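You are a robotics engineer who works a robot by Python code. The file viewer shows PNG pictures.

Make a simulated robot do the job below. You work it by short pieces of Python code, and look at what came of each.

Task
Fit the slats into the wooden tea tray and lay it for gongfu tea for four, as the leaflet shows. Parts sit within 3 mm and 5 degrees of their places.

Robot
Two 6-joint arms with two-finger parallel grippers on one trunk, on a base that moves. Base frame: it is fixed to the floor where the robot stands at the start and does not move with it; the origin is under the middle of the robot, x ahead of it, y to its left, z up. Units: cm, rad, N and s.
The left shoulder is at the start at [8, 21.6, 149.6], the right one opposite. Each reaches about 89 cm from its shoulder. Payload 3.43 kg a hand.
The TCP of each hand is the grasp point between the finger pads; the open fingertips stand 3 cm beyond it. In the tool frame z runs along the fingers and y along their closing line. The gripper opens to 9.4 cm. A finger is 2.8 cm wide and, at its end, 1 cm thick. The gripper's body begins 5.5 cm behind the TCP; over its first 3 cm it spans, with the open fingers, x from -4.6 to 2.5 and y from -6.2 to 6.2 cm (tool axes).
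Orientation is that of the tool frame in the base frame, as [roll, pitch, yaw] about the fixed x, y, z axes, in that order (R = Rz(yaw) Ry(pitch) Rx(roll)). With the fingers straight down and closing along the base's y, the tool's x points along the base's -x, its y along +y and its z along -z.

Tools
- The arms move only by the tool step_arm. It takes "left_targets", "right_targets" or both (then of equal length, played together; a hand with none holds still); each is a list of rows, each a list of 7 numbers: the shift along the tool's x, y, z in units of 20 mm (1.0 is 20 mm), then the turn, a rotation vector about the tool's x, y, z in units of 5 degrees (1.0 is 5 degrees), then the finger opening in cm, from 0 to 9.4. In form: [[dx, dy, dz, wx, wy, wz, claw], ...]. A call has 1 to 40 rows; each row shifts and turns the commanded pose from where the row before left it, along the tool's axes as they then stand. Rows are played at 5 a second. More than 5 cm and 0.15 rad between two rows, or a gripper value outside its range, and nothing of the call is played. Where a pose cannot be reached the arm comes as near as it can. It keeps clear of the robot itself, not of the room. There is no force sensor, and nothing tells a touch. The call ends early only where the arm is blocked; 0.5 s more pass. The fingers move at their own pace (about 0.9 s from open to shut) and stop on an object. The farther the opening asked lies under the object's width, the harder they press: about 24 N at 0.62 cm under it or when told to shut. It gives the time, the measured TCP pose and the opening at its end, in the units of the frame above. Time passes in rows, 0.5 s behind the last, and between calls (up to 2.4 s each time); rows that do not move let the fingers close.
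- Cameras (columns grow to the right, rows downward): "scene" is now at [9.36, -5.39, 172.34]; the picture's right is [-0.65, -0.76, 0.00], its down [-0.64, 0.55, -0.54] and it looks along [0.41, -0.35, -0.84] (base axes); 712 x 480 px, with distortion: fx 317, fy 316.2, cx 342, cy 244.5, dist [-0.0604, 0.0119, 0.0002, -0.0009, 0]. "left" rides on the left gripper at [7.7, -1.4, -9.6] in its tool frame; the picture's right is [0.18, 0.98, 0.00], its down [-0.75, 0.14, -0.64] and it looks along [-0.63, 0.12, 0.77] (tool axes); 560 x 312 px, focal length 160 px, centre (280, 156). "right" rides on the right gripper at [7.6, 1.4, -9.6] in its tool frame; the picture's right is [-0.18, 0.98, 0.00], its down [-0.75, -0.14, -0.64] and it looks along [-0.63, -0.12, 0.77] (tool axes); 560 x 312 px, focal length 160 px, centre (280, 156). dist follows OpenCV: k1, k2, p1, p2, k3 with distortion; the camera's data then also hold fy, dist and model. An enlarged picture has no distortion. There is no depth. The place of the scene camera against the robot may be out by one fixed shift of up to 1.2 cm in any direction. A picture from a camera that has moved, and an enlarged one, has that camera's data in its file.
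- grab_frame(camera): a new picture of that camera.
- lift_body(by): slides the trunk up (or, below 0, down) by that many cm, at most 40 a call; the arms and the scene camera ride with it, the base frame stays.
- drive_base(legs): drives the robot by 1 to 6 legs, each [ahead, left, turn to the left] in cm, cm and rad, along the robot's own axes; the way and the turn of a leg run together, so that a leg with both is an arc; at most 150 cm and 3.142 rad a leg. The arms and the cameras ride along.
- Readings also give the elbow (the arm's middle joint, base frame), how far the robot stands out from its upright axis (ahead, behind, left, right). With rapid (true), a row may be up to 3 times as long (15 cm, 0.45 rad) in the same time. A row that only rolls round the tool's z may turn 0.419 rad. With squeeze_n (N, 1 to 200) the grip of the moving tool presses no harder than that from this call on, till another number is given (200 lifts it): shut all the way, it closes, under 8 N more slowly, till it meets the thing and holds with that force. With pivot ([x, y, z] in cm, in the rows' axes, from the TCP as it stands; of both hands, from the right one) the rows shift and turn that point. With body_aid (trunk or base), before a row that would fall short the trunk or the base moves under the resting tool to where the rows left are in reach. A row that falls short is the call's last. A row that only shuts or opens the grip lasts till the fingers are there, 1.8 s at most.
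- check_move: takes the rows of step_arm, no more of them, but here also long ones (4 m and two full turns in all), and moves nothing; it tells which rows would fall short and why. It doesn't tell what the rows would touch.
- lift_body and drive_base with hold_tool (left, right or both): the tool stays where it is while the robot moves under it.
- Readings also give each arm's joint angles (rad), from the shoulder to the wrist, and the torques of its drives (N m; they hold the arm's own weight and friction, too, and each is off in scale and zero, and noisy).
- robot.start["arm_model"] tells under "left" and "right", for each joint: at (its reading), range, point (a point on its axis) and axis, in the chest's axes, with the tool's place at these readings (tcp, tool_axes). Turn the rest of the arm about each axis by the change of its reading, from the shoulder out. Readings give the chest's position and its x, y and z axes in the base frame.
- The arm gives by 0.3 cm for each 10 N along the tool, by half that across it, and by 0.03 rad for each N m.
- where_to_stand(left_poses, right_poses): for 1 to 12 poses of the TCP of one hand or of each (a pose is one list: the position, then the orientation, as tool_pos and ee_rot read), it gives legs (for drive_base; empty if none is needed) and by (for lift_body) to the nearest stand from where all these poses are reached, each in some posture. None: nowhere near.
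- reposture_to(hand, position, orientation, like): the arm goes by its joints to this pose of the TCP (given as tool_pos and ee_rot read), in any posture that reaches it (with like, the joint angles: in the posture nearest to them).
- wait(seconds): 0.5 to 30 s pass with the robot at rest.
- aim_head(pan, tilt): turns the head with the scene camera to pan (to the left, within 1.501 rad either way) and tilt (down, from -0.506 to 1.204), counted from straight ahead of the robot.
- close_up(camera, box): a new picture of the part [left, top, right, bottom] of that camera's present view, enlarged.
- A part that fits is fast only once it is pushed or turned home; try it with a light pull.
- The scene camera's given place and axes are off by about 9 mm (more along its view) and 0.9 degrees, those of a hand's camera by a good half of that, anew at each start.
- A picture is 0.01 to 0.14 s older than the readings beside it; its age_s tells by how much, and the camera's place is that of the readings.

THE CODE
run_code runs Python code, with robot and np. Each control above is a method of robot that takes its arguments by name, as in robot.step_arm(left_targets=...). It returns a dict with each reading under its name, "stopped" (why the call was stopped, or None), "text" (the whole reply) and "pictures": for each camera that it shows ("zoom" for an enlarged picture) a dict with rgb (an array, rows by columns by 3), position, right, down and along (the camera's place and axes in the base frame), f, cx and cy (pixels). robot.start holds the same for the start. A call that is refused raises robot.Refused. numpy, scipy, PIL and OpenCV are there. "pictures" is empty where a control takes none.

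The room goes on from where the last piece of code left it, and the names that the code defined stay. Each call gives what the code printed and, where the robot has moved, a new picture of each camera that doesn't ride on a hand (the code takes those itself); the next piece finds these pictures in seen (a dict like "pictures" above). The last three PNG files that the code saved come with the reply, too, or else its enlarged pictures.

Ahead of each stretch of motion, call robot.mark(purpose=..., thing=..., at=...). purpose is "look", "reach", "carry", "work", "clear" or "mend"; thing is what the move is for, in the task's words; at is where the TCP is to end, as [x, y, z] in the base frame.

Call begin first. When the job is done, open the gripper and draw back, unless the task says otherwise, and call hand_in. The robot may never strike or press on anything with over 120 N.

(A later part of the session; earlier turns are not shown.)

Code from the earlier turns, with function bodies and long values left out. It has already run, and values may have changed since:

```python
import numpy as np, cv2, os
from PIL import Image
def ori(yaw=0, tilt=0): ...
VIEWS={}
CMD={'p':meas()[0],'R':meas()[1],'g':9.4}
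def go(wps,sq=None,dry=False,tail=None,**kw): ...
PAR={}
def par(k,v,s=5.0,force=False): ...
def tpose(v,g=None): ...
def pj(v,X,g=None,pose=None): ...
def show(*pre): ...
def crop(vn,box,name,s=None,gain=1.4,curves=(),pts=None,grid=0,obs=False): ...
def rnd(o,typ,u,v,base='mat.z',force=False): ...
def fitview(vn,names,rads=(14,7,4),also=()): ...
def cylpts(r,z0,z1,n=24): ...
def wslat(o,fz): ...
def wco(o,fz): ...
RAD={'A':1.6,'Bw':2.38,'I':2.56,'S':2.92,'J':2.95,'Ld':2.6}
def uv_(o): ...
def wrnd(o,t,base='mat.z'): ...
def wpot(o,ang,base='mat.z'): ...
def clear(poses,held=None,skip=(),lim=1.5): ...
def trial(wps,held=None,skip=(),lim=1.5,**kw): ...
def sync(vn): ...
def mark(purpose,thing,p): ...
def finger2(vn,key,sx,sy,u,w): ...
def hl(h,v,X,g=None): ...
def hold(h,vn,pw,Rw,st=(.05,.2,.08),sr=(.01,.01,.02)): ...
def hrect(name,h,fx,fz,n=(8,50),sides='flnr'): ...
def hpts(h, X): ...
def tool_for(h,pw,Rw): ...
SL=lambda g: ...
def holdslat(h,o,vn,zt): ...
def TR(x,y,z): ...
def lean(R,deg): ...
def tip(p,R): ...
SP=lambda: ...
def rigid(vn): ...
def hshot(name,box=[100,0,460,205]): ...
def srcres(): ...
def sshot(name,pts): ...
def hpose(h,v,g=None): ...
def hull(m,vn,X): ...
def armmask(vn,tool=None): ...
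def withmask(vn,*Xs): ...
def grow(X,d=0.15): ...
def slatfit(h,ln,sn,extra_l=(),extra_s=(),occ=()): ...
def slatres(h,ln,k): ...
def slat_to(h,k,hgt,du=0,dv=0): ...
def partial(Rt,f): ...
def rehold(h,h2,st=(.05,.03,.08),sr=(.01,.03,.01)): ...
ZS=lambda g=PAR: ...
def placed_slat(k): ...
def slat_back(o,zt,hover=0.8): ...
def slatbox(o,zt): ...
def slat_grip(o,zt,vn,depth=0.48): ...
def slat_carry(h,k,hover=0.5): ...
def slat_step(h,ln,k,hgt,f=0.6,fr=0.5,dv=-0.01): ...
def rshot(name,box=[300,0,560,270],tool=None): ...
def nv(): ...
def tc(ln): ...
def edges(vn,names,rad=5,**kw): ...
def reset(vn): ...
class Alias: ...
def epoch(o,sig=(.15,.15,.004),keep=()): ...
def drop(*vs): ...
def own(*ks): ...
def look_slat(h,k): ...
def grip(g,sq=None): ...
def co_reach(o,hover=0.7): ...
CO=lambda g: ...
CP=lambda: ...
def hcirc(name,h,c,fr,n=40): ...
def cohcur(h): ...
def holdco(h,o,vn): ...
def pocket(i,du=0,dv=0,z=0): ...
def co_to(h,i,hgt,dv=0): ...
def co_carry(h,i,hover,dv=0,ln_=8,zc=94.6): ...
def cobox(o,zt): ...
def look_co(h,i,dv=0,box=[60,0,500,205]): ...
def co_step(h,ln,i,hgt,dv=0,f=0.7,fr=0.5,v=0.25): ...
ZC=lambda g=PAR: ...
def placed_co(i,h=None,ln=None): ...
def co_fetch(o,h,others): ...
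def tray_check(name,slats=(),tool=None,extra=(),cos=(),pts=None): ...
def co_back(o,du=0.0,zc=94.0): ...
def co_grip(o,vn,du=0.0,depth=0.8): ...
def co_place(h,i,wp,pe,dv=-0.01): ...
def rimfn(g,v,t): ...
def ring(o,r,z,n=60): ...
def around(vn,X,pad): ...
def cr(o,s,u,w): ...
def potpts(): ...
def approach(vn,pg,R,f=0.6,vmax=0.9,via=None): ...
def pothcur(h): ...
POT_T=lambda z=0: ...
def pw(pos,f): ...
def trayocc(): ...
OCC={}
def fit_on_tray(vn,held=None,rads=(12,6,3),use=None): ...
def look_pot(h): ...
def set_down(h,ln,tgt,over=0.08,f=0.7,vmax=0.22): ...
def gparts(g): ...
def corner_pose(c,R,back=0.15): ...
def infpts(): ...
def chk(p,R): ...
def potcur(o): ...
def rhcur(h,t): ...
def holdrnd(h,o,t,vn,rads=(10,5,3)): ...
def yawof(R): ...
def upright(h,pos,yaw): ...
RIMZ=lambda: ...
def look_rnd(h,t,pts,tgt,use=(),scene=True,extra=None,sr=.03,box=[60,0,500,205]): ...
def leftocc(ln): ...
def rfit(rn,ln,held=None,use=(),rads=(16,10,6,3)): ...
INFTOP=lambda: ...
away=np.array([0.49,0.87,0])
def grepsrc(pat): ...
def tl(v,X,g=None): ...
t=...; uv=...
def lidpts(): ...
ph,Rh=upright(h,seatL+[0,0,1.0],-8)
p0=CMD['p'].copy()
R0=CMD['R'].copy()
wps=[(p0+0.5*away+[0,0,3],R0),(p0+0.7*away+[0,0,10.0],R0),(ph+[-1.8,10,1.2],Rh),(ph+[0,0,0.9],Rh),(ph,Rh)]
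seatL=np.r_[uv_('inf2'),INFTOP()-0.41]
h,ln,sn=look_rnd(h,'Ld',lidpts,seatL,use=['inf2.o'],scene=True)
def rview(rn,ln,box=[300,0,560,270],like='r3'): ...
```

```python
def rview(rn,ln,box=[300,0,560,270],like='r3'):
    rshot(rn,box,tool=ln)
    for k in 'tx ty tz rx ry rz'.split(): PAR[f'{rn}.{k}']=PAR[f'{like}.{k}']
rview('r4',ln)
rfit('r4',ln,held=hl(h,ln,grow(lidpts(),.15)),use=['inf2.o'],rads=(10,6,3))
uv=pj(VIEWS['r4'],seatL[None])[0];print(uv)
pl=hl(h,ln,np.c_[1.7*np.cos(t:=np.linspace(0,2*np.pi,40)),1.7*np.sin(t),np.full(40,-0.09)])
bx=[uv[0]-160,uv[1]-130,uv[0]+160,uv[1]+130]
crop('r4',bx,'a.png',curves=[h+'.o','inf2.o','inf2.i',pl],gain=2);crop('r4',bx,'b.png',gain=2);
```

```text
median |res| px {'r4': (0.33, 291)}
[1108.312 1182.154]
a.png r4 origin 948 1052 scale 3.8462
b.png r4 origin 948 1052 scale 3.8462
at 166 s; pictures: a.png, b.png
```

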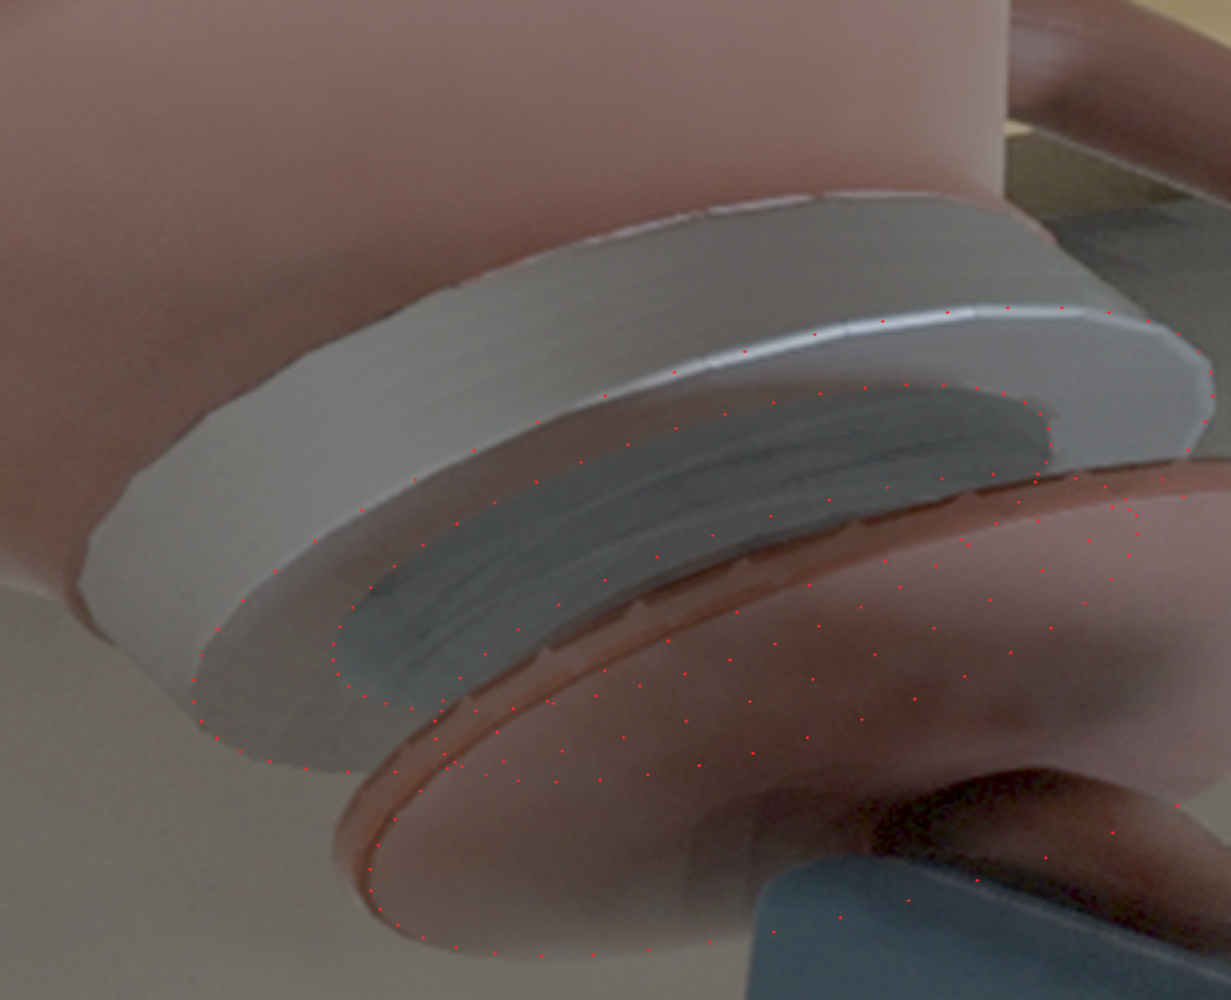

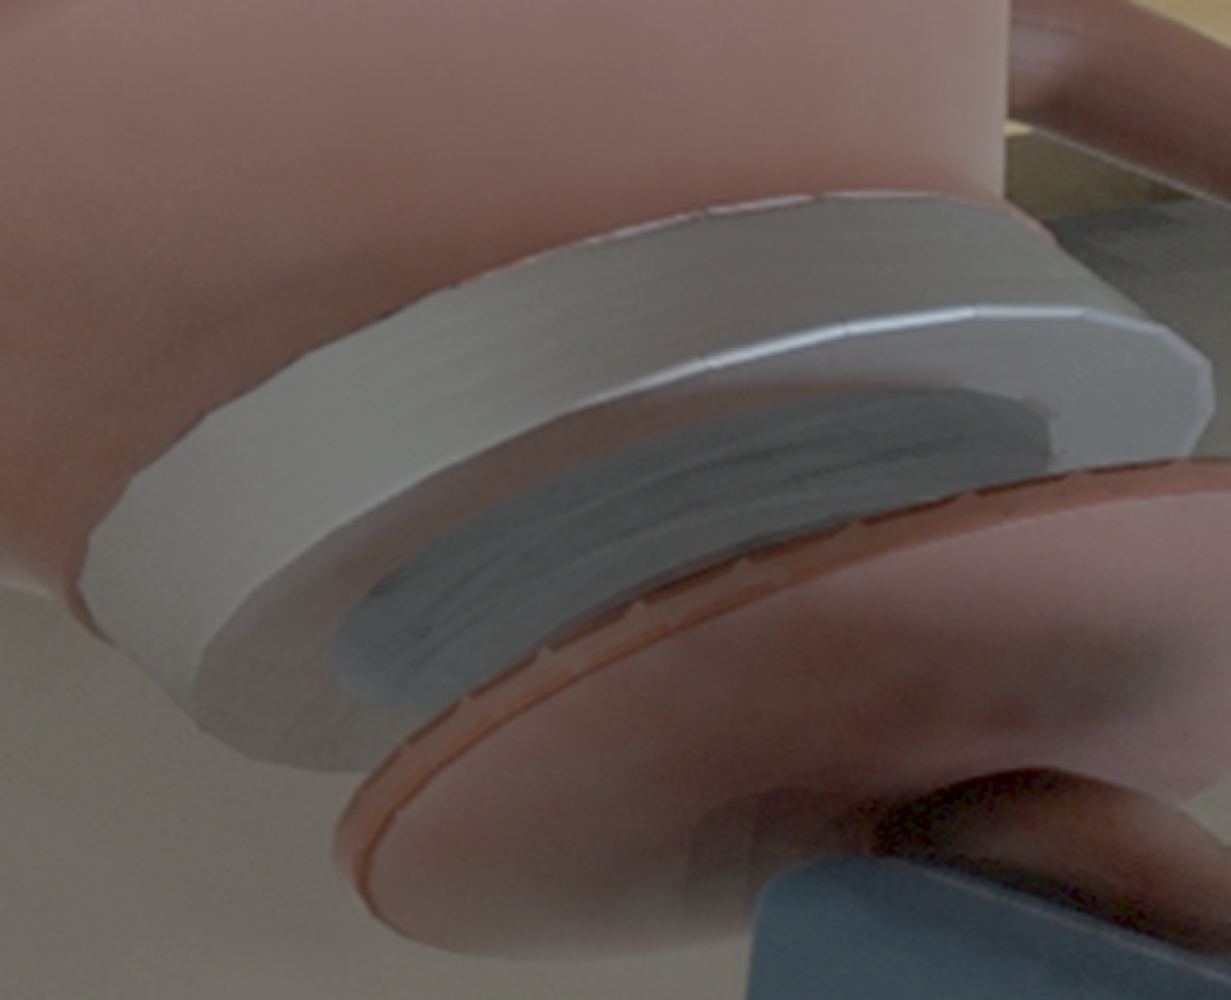

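```python
set_down(h,ln,seatL,over=0.0,f=0.8,vmax=0.3)
drop([ln,sn,'r4'])
h,ln,sn=look_rnd(h,'Ld',lidpts,seatL,use=['inf2.o'],scene=False)
crop(ln,[1000,400,1700,950],'a.png',obs=False,curves=[h+'.o','inf2.o'],gain=2)
rview('r5',ln);crop('r5',[920,1000,1300,1330],'b.png',gain=2);
```

```text
move [ 0.051  0.042 -1.119]
t 166.6 stopped None tcp [ 77.869 -40.542 100.4  ] err [ 0.103 -0.049  0.088] rot err deg [-0.013 -0.136  0.102] grip 1.31 chest [ 28.515 -35.159 149.36 ]
  q [-0.693, 0.108, 0.0, 1.695, -0.3, -1.3, 0.56] tau [0.28, 9.04, 0.37, 6.9, -0.43, 0.53, -0.03]
median |res| px {'l58': (0.2, 268)}
foot off [-0.011 -0.037  0.036] tilt [ 0.029 -0.552]
Ll58.tx=2.116(0.025)  Ll58.rx=0.020(0.006)  Ll58.ty=-0.005(0.010)  Ll58.ry=0.004(0.006)  Ll58.tz=4.336(0.043)  Ll58.rz=-0.000(0.001)
l58 true [ 77.775 -40.517 100.342] true-cmd [ 0.009 -0.024  0.03 ] [-0.022 -0.059 -0.025]
a.png l58 origin 1000 400 scale 1.8182
b.png r5 origin 920 1000 scale 3.0303
at 167 s; pictures: scene, a.png, b.png
```

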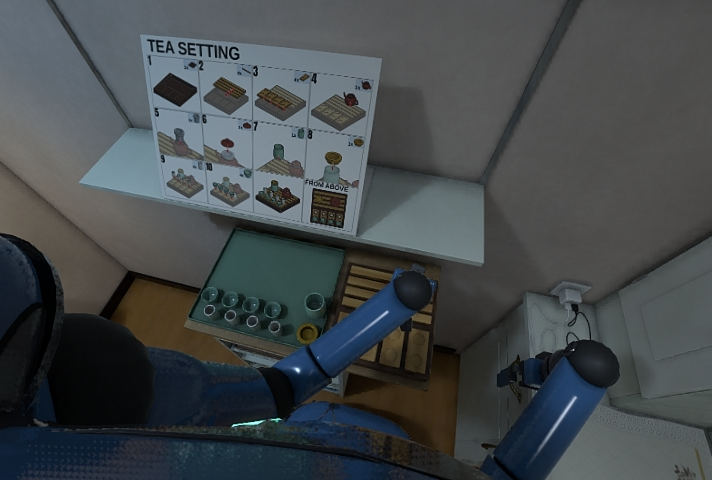

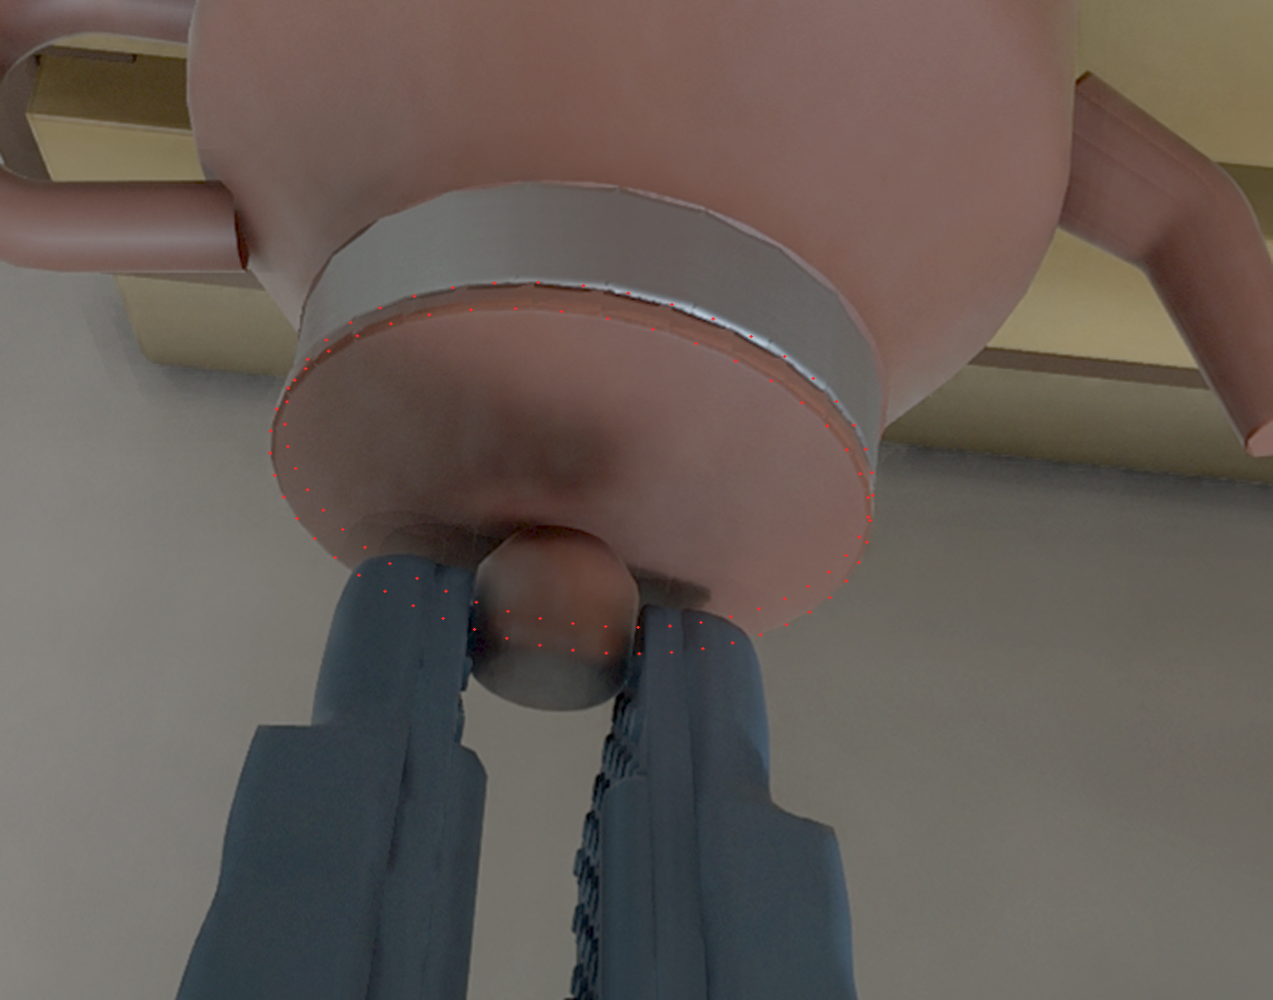

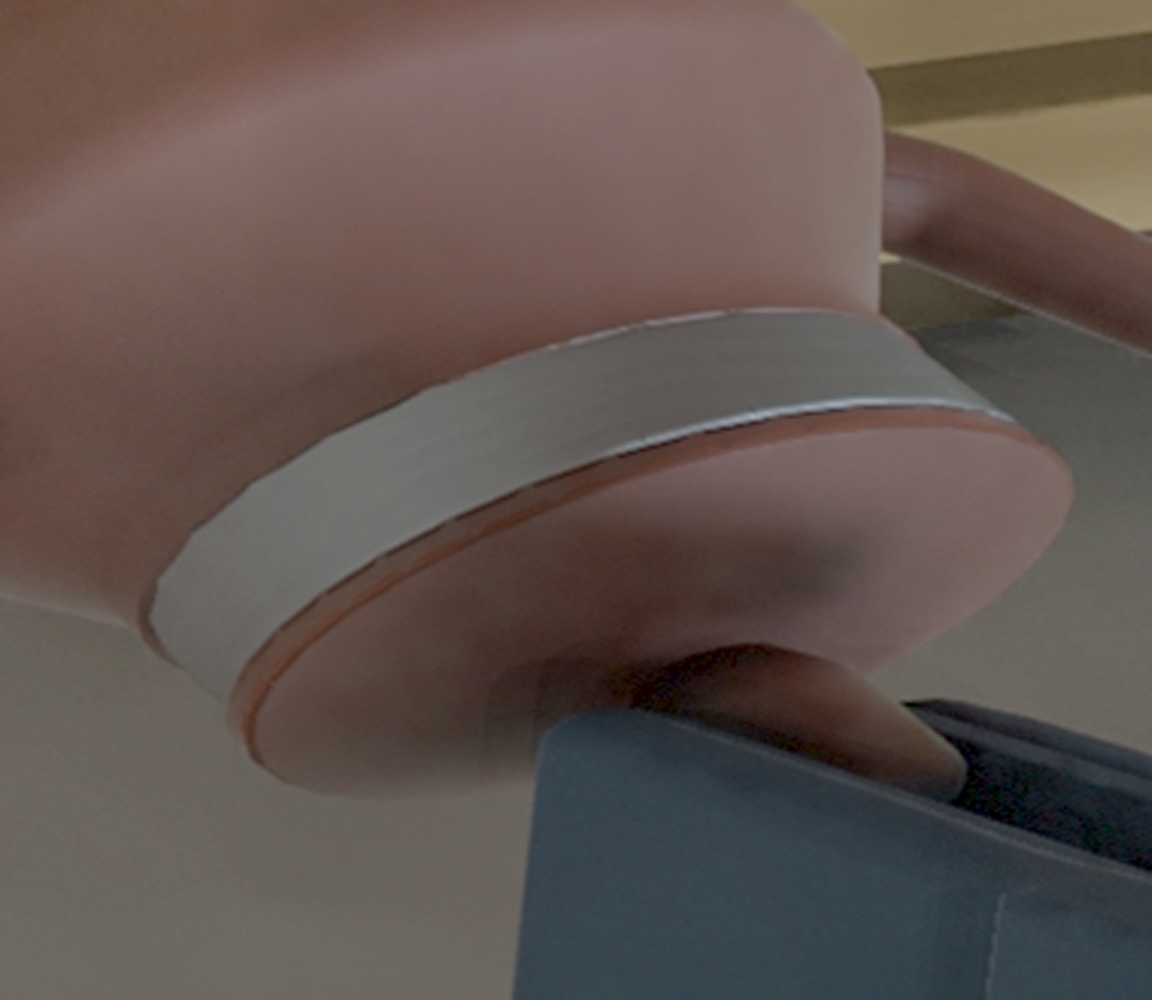

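```python
pL=hpose(h,ln)[0]
par('zl.z',INFTOP()-0.41,0.1,True);rnd('lid2','Ld',pL[0],pL[1],base='zl.z',force=True);wrnd('lid2','Ld','zl.z')
OCC['lid']=lambda:grow(lidpts(),.15)+np.r_[uv_('lid2'),PAR['zl.z']]
z1=robot.close_up(camera='scene',box=[240,130,365,235])['pictures']['zoom']['rgb'];Image.fromarray((255*(z1/255.)**(1/1.4)).astype(np.uint8)).resize((1400,int(1400*z1.shape[0]/z1.shape[1])),Image.BICUBIC).save('a.png')
jug=np.r_[uv_('jug'),PAR['mat.z']];seatJ=np.r_[TR(6.425,7.85,0)[:2],PAR['zp.z']];print(seatJ,ZS(),RAD)
sync(ln)
for tilt in (25,30):
  for yaw in (10,0,-15,-30):
    R=ori(yaw,tilt);pg=corner_pose(jug+[0,0,3.4],R,back=.5);print('pick',yaw,tilt,pg.round(2),chk(pg,R));clear([(pg,R,7.2)],None,('jug',),2.5)
  for yaw in (15,0,-15):
    R=ori(yaw,tilt);pg=corner_pose(seatJ+[0,0,3.4],R,back=.5);print('place',yaw,tilt,pg.round(2),chk(pg,R));clear([(pg,R,6.8),(pg+[0,0,4],R,6.8)],None,('jug',),2.5)
```

```text
[ 78.096 -27.93   89.288] 89.19782873861487 {'A': 1.6, 'Bw': 2.38, 'I': 2.56, 'S': 2.92, 'J': 2.95, 'Ld': 2.6}
pick 10 25 [ 68.78 -16.64  92.14] every row is in reach
1 rows; ik err 0.0 q5 min -1.18 q6 0.39 0.39 q4 0.16 | {'fingers-tray': (1.33, 0), 'fingers-K1': (2.24, 0), 'fingers-rimR': (2.25, 0)}
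pick 0 25 [ 68.77 -16.54  92.14] every row is in reach
1 rows; ik err 0.0 q5 min -1.15 q6 0.13 0.13 q4 0.06 | {'fingers-tray': (1.36, 0), 'fingers-S0': (2.46, 0), 'fingers-K1': (2.41, 0), 'fingers-rimR': (2.25, 0)}
pick -15 25 [ 68.79 -16.39  92.14] every row is in reach
1 rows; ik err 0.0 q5 min -1.16 q6 -0.26 -0.26 q4 0.11 | {'fingers-tray': (1.56, 0), 'fingers-K1': (2.37, 0), 'fingers-rimR': (2.25, 0)}
pick -30 25 [ 68.85 -16.25  92.14] every row is in reach
1 rows; ik err 0.0 q5 min -1.23 q6 -0.63 -0.63 q4 0.25 | {'fingers-tray': (1.71, 0), 'fingers-K1': (2.23, 0), 'fingers-rimR': (2.25, 0)}
place 15 25 [ 77.53 -28.08  96.18] every row is in reach
2 rows; ik err 0.0 q5 min -1.52 q6 0.7 0.73 q4 0.29 | {'fingers-pot2': (1.13, 0), 'body-shelf': (1.02, 1), 'wrist-shelf': (0.53, 1), 'forearm-shelf': (0.34, 1), 'wrist-leaflet': (1.94, 1), 'forearm-leaflet': (1.74, 1)}
place 0 25 [ 77.51 -27.93  96.18] every row is in reach
2 rows; ik err 0.0 q5 min -1.46 q6 0.4 0.42 q4 0.18 | {'fingers-pot2': (1.51, 0), 'body-shelf': (1.19, 1), 'wrist-shelf': (0.77, 1), 'forearm-shelf': (0.58, 1), 'body-leaflet': (2.45, 1), 'wrist-leaflet': (1.69, 1), 'forearm-leaflet': (1.5, 1)}
place -15 25 [ 77.53 -27.78  96.18] every row is in reach
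2 rows; ik err 0.0 q5 min -1.43 q6 0.08 0.09 q4 0.04 | {'fingers-pot2': (1.51, 0), 'body-shelf': (0.94, 1), 'wrist-shelf': (0.43, 1), 'forearm-shelf': (0.23, 1), 'body-leaflet': (2.32, 1), 'wrist-leaflet': (1.39, 1), 'forearm-leaflet': (1.2, 1)}
pick 10 30 [ 68.48 -16.69  92.12] every row is in reach
1 rows; ik err 0.0 q5 min -1.07 q6 0.45 0.45 q4 0.22 | {'fingers-tray': (1.33, 0), 'fingers-K1': (2.18, 0), 'fingers-rimR': (2.25, 0)}
pick 0 30 [ 68.47 -16.54  92.12] every row is in reach
1 rows; ik err 0.0 q5 min -1.03 q6 0.16 0.16 q4 0.08 | {'fingers-tray': (1.36, 0), 'fingers-K1': (2.37, 0), 'fingers-rimR': (2.25, 0)}
pick -15 30 [ 68.5  -16.31  92.12] every row is in reach
1 rows; ik err 0.0 q5 min -1.04 q6 -0.3 -0.3 q4 0.15 | {'fingers-tray': (1.6, 0), 'fingers-K1': (2.4, 0), 'fingers-rimR': (2.25, 0)}
pick -30 30 [ 68.59 -16.1   92.12] every row is in reach
1 rows; ik err 0.0 q5 min -1.14 q6 -0.71 -0.71 q4 0.33 | {'fingers-tray': (1.86, 0), 'fingers-K1': (2.33, 0), 'fingers-rimR': (2.25, 0)}
place 15 30 [ 77.24 -28.16  96.16] every row is in reach
2 rows; ik err 0.0 q5 min -1.45 q6 0.74 0.79 q4 0.37 | {'fingers-pot2': (1.11, 0), 'forearm-shelf': (2.36, 1)}
place 0 30 [ 77.21 -27.93  96.16] every row is in reach
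2 rows; ik err 0.0 q5 min -1.36 q6 0.43 0.46 q4 0.23 | {'fingers-pot2': (1.57, 0)}
place -15 30 [ 77.24 -27.7   96.16] every row is in reach
2 rows; ik err 0.0 q5 min -1.32 q6 0.09 0.1 q4 0.05 | {'fingers-pot2': (1.52, 0), 'wrist-shelf': (2.43, 1), 'forearm-shelf': (2.23, 1)}
at 167 s; pictures: scene, a.png
```

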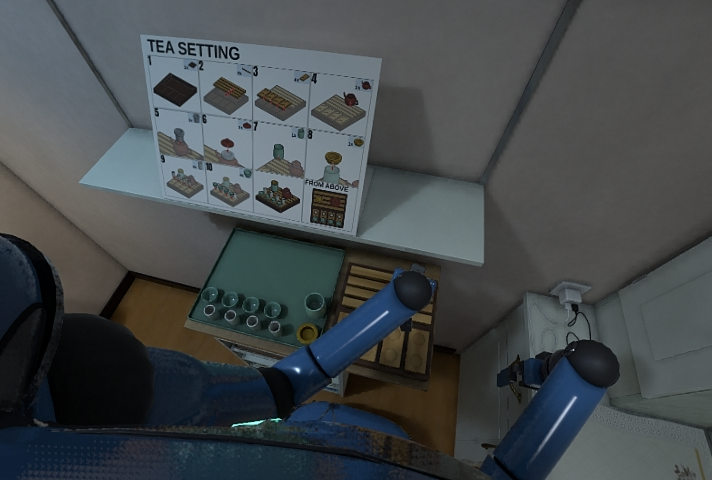

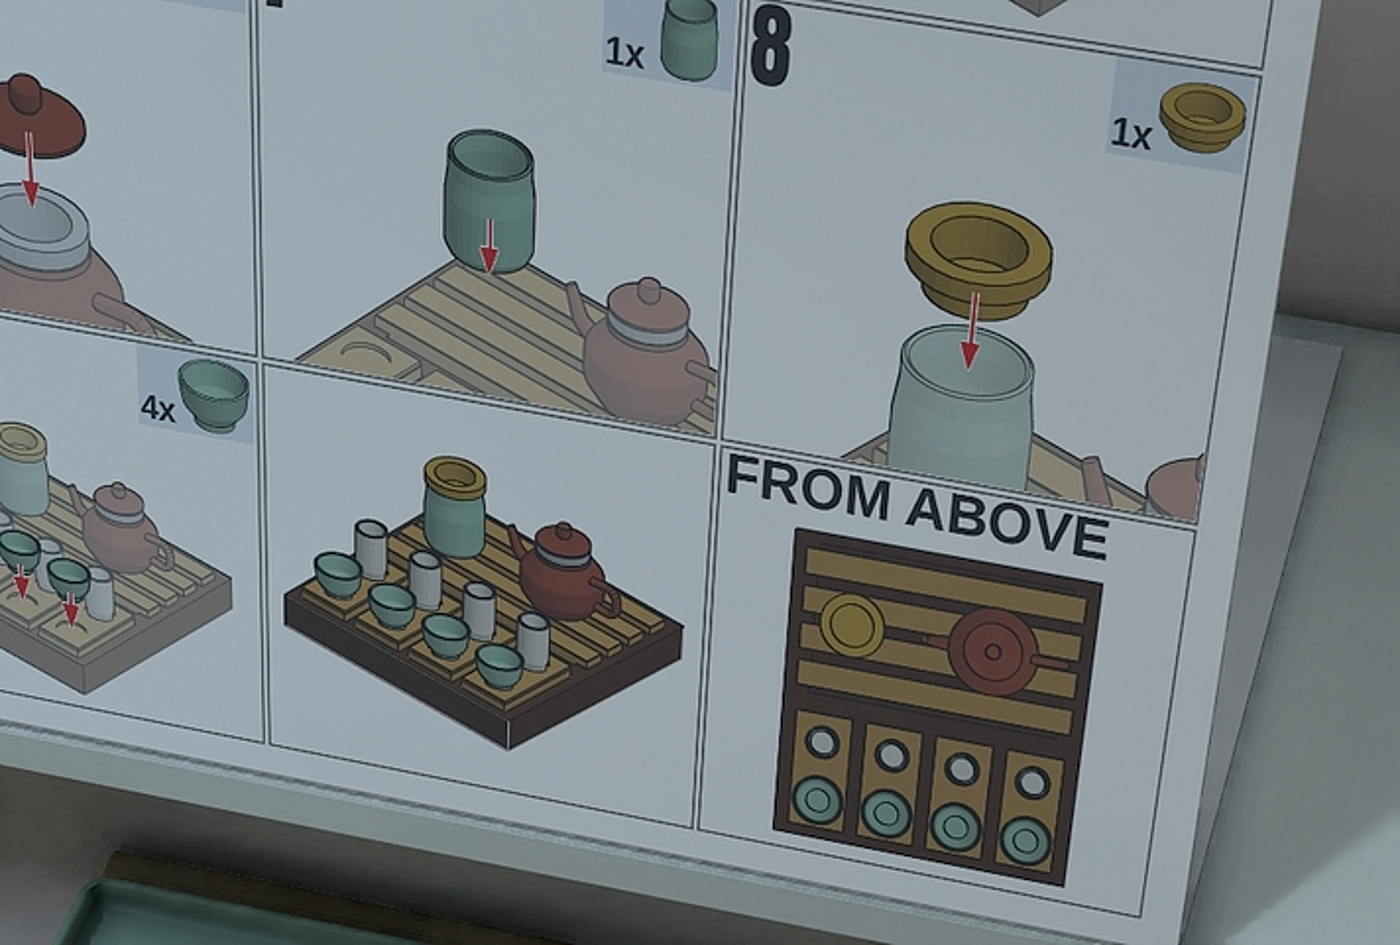

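```python
Rj=ori(-5,30);pgj=corner_pose(jug+[0,0,3.0],Rj,back=.5)
p0=CMD['p'].copy();R0=CMD['R'].copy()
hov=pgj-3.6*Rj[:,2]+[0,0,0.8]
wps=[(p0+[-2.4,0.3,2.2],R0,2.6),(np.array([68.5,-24,99.8]),Rj,6.0),(hov+[-0.4,0,1.8],Rj,7.4),(hov,Rj,7.4)]
g0=CMD['g'];CMD['g']=2.6;trial(wps,blend=4,lim=2.5);CMD['g']=g0
mark('clear','lid',wps[0][0]);grip(2.6)
lr=nv();hshot(lr,[180,40,360,180]);crop(lr,None,'b.png',gain=2)
mark('reach','pitcher',pgj)
go(wps,blend=4)
drop([ln]);ln=nv();hshot(ln,[60,0,500,205])
fitview(ln,['jug.','b4.','str.'],rads=(16,8,4));tc(ln)
crop(ln,None,'a.png',obs=True,curves=['jug.o','jug.i']);
```

```text
17 rows; ik err 0.0 q5 min -1.39 q6 0.0 0.56 q4 0.31 | {'fingers-pot2': (2.4, 0), 'fingers-inf2': (1.5, 0), 'fingers-lid2': (0.61, 0), 'fingers-jug': (1.35, 16)}
every row is in reach
t 167.4 stopped None tcp [ 77.882 -40.547 100.37 ] err [ 0.107 -0.029  0.028] rot err deg [ 0.009 -0.077  0.127] grip 2.61 chest [ 28.524 -35.155 149.36 ]
  q [-0.693, 0.108, 0.0, 1.693, -0.3, -1.3, 0.56] tau [-0.43, 8.34, 0.97, 6.83, -0.49, 0.55, 0.11]
b.png l59 origin 0 0 scale 1.1919
t 171.2 stopped None tcp [ 66.661 -16.327  95.64 ] err [-0.016 -0.021  0.003] rot err deg [-0.041 -0.135  0.537] grip 7.43 chest [ 28.506 -35.14  149.36 ]
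  q [-0.094, -0.436, 0.0, 2.073, -0.009, -1.11, 0.021] tau [0.35, 1.9, 0.9, 6.75, -0.06, 0.54, 0.06]
median |res| px {'l60': (0.34, 203)}
l60 true [ 66.53  -16.379  95.605] true-cmd [-0.148 -0.073 -0.032] [-0.046 -0.128  0.525]
a.png l60 origin 0 0 scale 0.5305
at 171 s; pictures: scene, b.png, a.png
```

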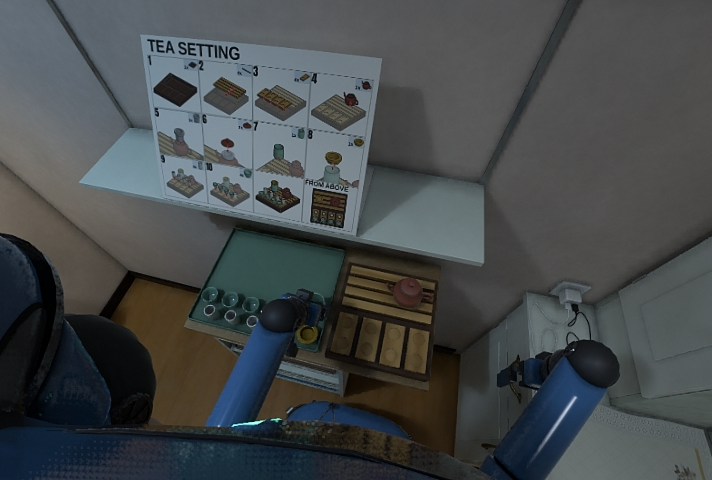

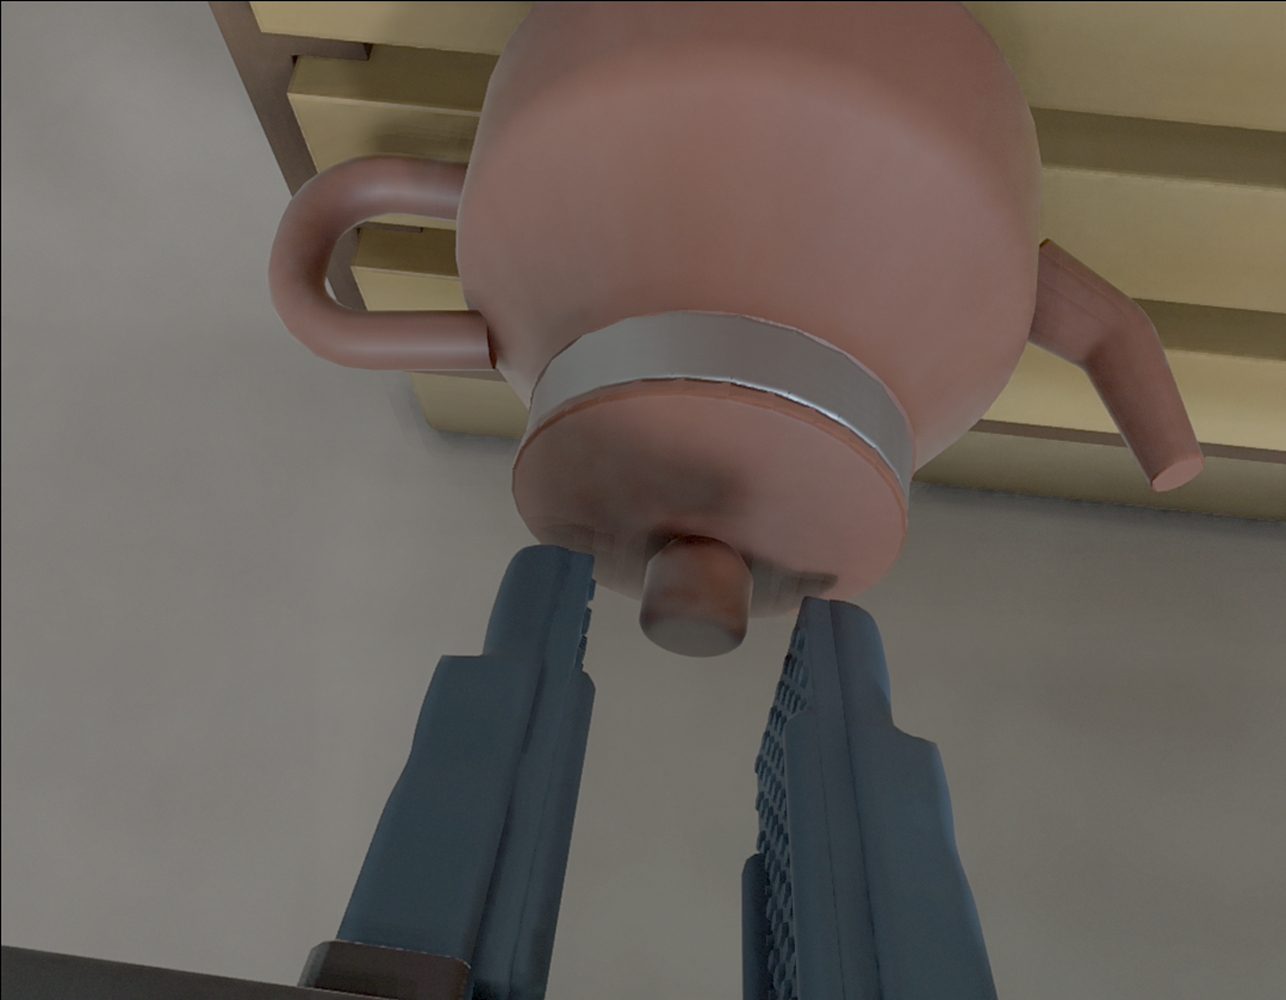

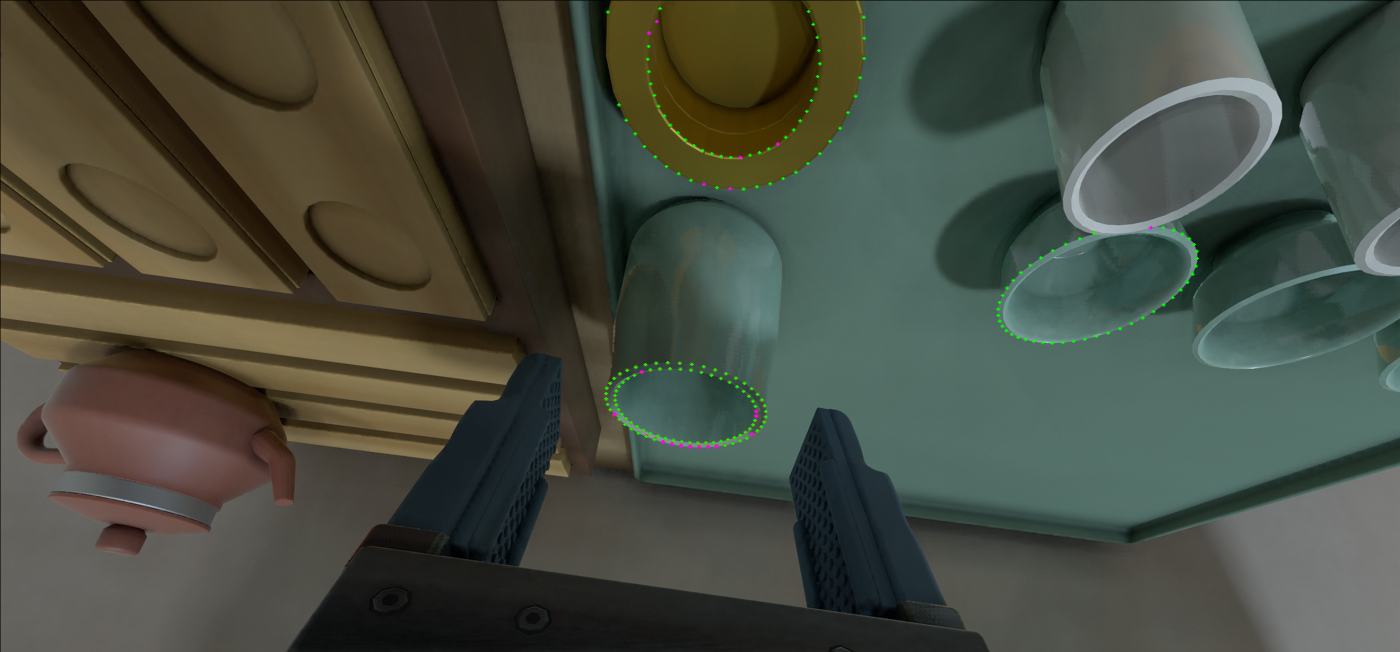

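```python
approach(ln,pgj,Rj,vmax=1.2)
drop([ln]);ln=nv();hshot(ln,[60,0,500,205])
fitview(ln,['jug.','b4.','str.'],rads=(16,8,4));tc(ln)
p,R=tpose(ln);print('off',p-pgj,'jug in tool',R.T@(jug+[0,0,4]-p))
crop(ln,None,'a.png',obs=True,curves=['jug.o','jug.i']);
```

```text
t 172.5 stopped None tcp [ 68.487 -16.443  91.87 ] err [0.016 0.021 0.151] rot err deg [-0.076  0.041 -0.064] grip 7.43 chest [ 28.529 -35.141 149.36 ]
  q [-0.086, -0.372, 0.0, 1.908, 0.0, -1.012, 0.002] tau [-0.65, 1.52, 0.6, 6.67, -0.14, 0.57, 0.1]
median |res| px {'l61': (0.54, 202)}
l61 true [ 68.48  -16.457  91.717] true-cmd [ 0.009  0.007 -0.002] [-0.055 -0.005  0.049]
off [ 0.009  0.007 -0.002] jug in tool [ 0.474 -0.006  2.578]
a.png l61 origin 0 0 scale 0.5305
at 173 s; pictures: scene, a.png
```

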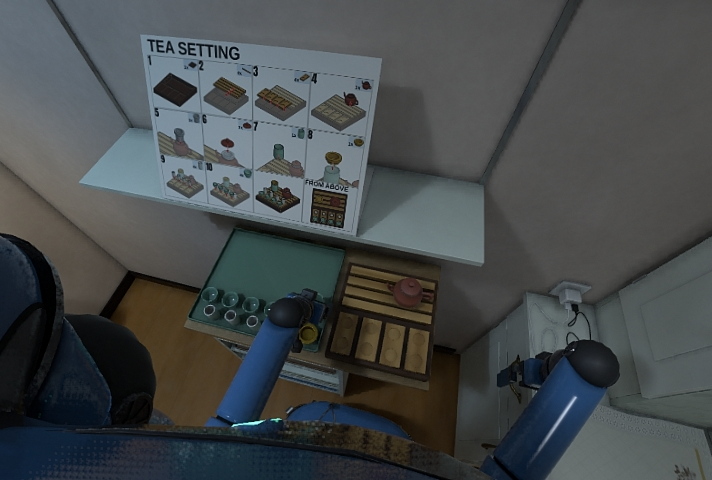

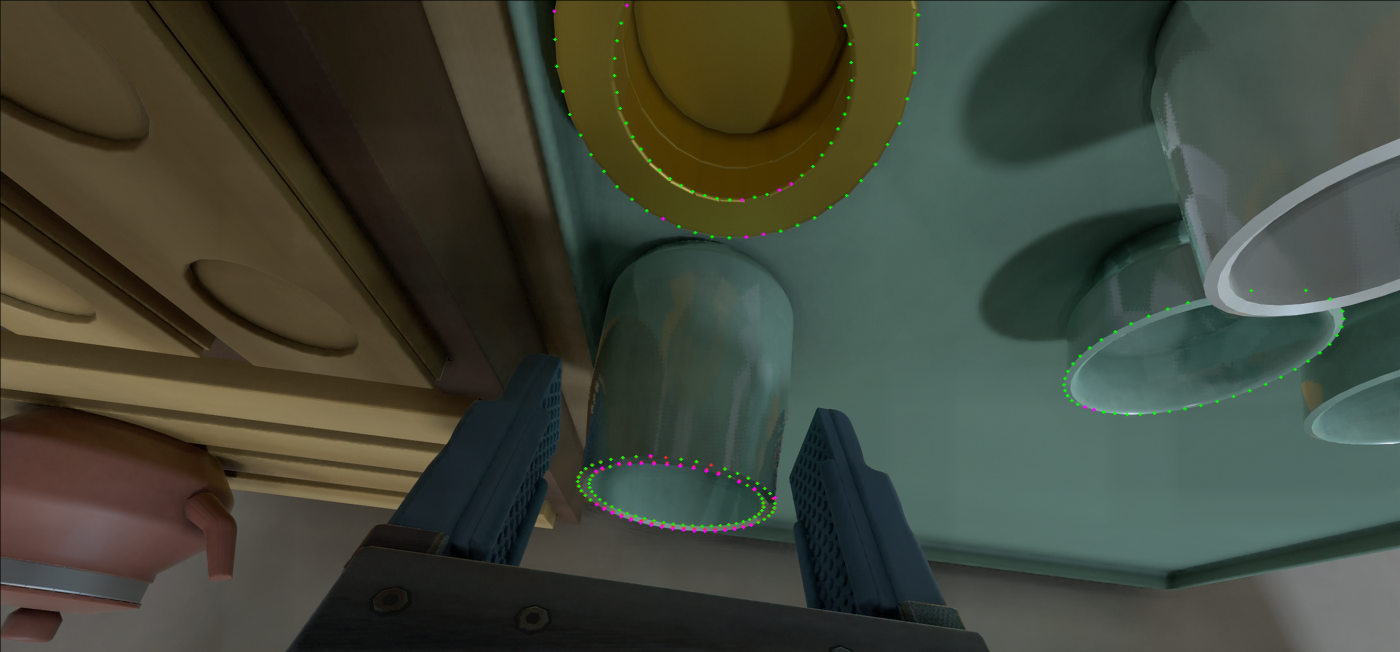

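```python
grip(5.0,sq=14)
drop([ln]);ln=nv();hshot(ln,[60,0,500,205])
fitview(ln,['b4.','str.','K1.r','K2.r'],rads=(16,8,4));tc(ln)
h='J0';holdrnd(h,'jug','J',ln)
def jugpts(): return np.vstack([cylpts(2.6,-0.09,0.5),cylpts(2.92,0.5,5),cylpts(2.75,5,6.53)])
prof=[hl(h,ln,np.c_[r*np.cos(t:=np.linspace(0,2*np.pi,60)),r*np.sin(t),np.full(60,z)]) for r,z in [(2.5,-0.09),(2.92,1),(2.92,4.5)]]
crop(ln,[900,350,1750,1100],'a.png',obs=True,curves=['J0.o']+prof,gain=2)
ph,Rh=upright(h,seatJ+[0,0,0.55],-5)
sync(ln);p0=CMD['p'].copy();R0=CMD['R'].copy()
wps=[(p0+[0,0.5,6.2],R0),(ph+[0,0.8,1.8],Rh),(ph,Rh)]
trial(wps,held=hpts(h,jugpts()),blend=2.0,lim=3.0,vmax=2.4)
```

```text
t 173.7 stopped None tcp [ 68.491 -16.452  91.83 ] err [0.02  0.012 0.111] rot err deg [-0.086 -0.073 -0.007] grip 5.59 chest [ 28.497 -35.144 149.36 ]
  q [-0.087, -0.37, 0.0, 1.906, -0.002, -1.011, 0.003] tau [-0.76, 2.2, 0.44, 6.43, -0.2, 0.54, 0.09]
median |res| px {'l62': (0.91, 164)}
l62 true [ 68.488 -16.45   91.704] true-cmd [ 0.017  0.013 -0.015] [-0.116 -0.16   0.104]
median |res| px {'l62': (0.79, 72)}
J0.tx=2.452(0.060)  J0.rx=-0.001(0.003)  J0.ty=0.047(0.025)  J0.ry=-0.001(0.004)  J0.tz=6.008(0.061)  J0.rz=-0.000(0.001)
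moved [0.032 0.049 0.029] tilt [-0.069  0.086]
a.png l62 origin 900 350 scale 1.3333
15 rows; ik err 0.0 q5 min -1.27 q6 -0.01 0.34 q4 0.17 | {'held-mat': (0.73, 0), 'fingers-tray': (2.65, 0), 'held-str': (1.81, 0), 'fingers-rimR': (2.64, 0), 'held-rimR': (0.45, 0), 'held-S0': (1.5, 14), 'held-S1': (0.55, 14), 'held-K1': (2.98, 7), 'held-S2': (0.55, 14), 'held-S3': (1.4, 14), 'held-tray': (1.38, 14), 'fingers-pot2': (2.47, 14)}
every row is in reach
at 174 s; pictures: scene, a.png
```

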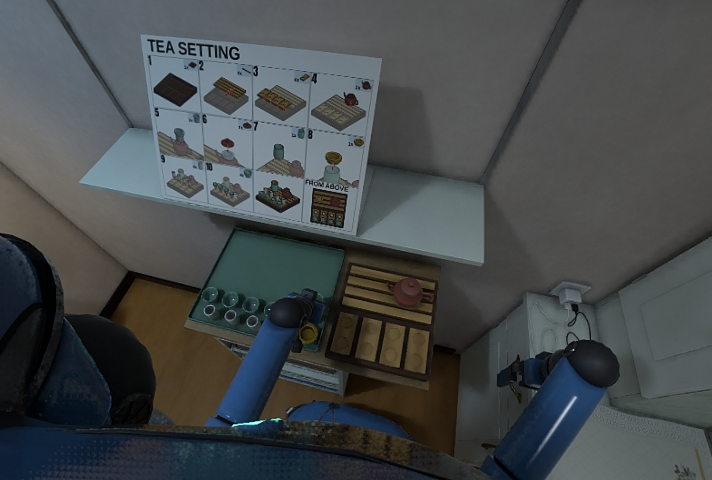

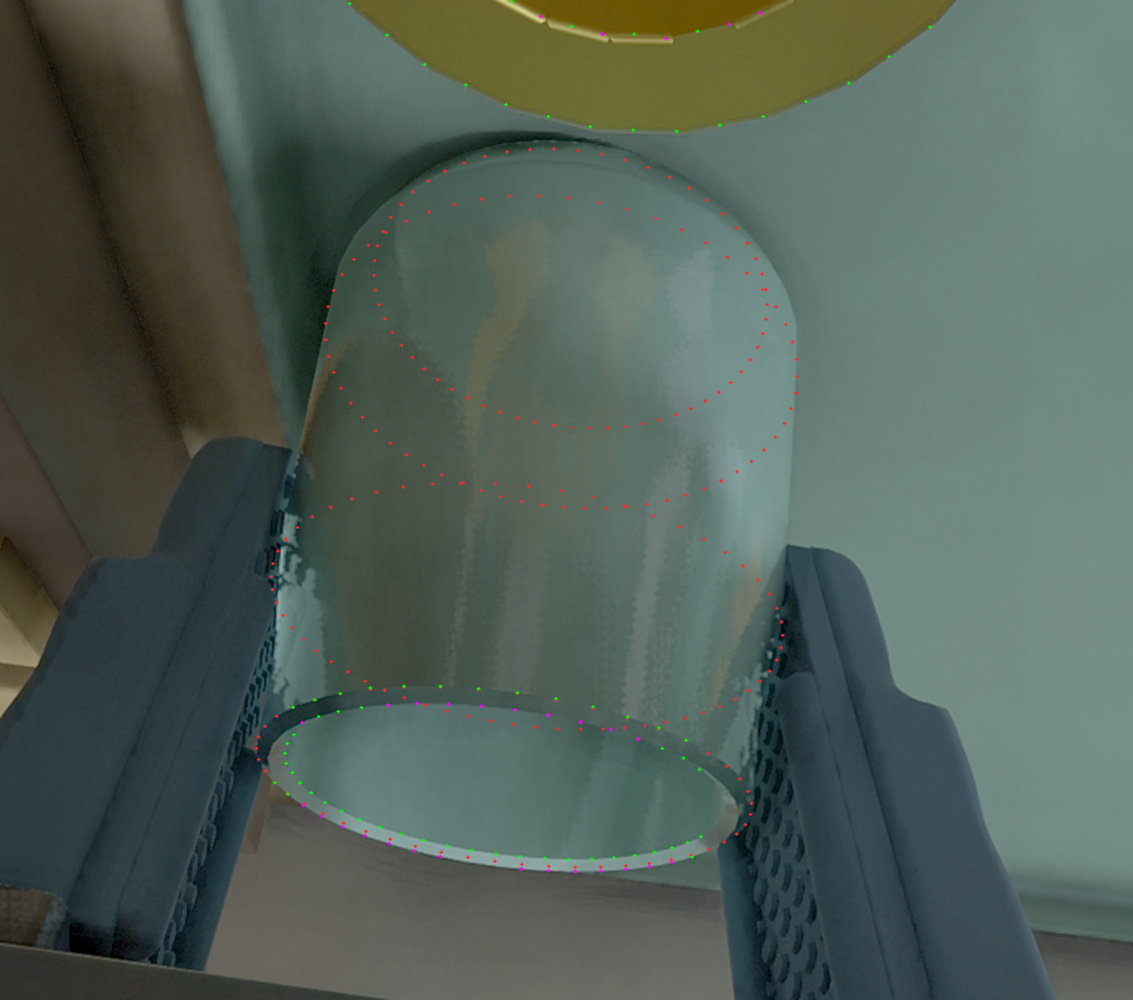

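```python
mark('carry','pitcher',ph-[0,0,0.55])
drop([ln])
go(wps,blend=2.0,vmax=2.4)
h,ln,sn=look_rnd(h,'J',jugpts,seatJ,scene=True)
prof=[hl(h,ln,np.c_[r*np.cos(t:=np.linspace(0,2*np.pi,60)),r*np.sin(t),np.full(60,z)]) for r,z in [(2.92,0.8)]]
crop(ln,[500,100,2100,1150],'a.png',obs=True,curves=[h+'.o']+prof,gain=2)
crop(sn,None,'b.png',obs=True,curves=[h+'.o'],gain=2);
```

```text
t 177.2 stopped None tcp [ 77.288 -27.812  96.37 ] err [0.083 0.084 0.104] rot err deg [0.161 0.114 0.056] grip 5.49 chest [ 28.52  -35.145 149.36 ]
  q [-0.408, -0.065, 0.0, 1.784, -0.171, -1.222, 0.342] tau [0.18, 6.57, 0.86, 6.7, -0.28, 0.71, 0.09]
median |res| px {'l63': (0.29, 300), 'sl63': (0.23, 526)}
foot off [-0.061  0.098  0.563] tilt [-0.197  0.037]
Jl63.tx=2.474(0.065)  Jl63.rx=-0.004(0.004)  Jl63.ty=0.071(0.028)  Jl63.ry=-0.006(0.004)  Jl63.tz=6.028(0.069)  Jl63.rz=-0.000(0.001)
l63 true [ 77.159 -27.836  96.307] true-cmd [-0.045  0.06   0.042] [ 0.121  0.079 -0.073]
a.png l63 origin 500 100 scale 0.875
b.png sl63 origin 0 0 scale 1.2626
at 177 s; pictures: scene, a.png, b.png
```

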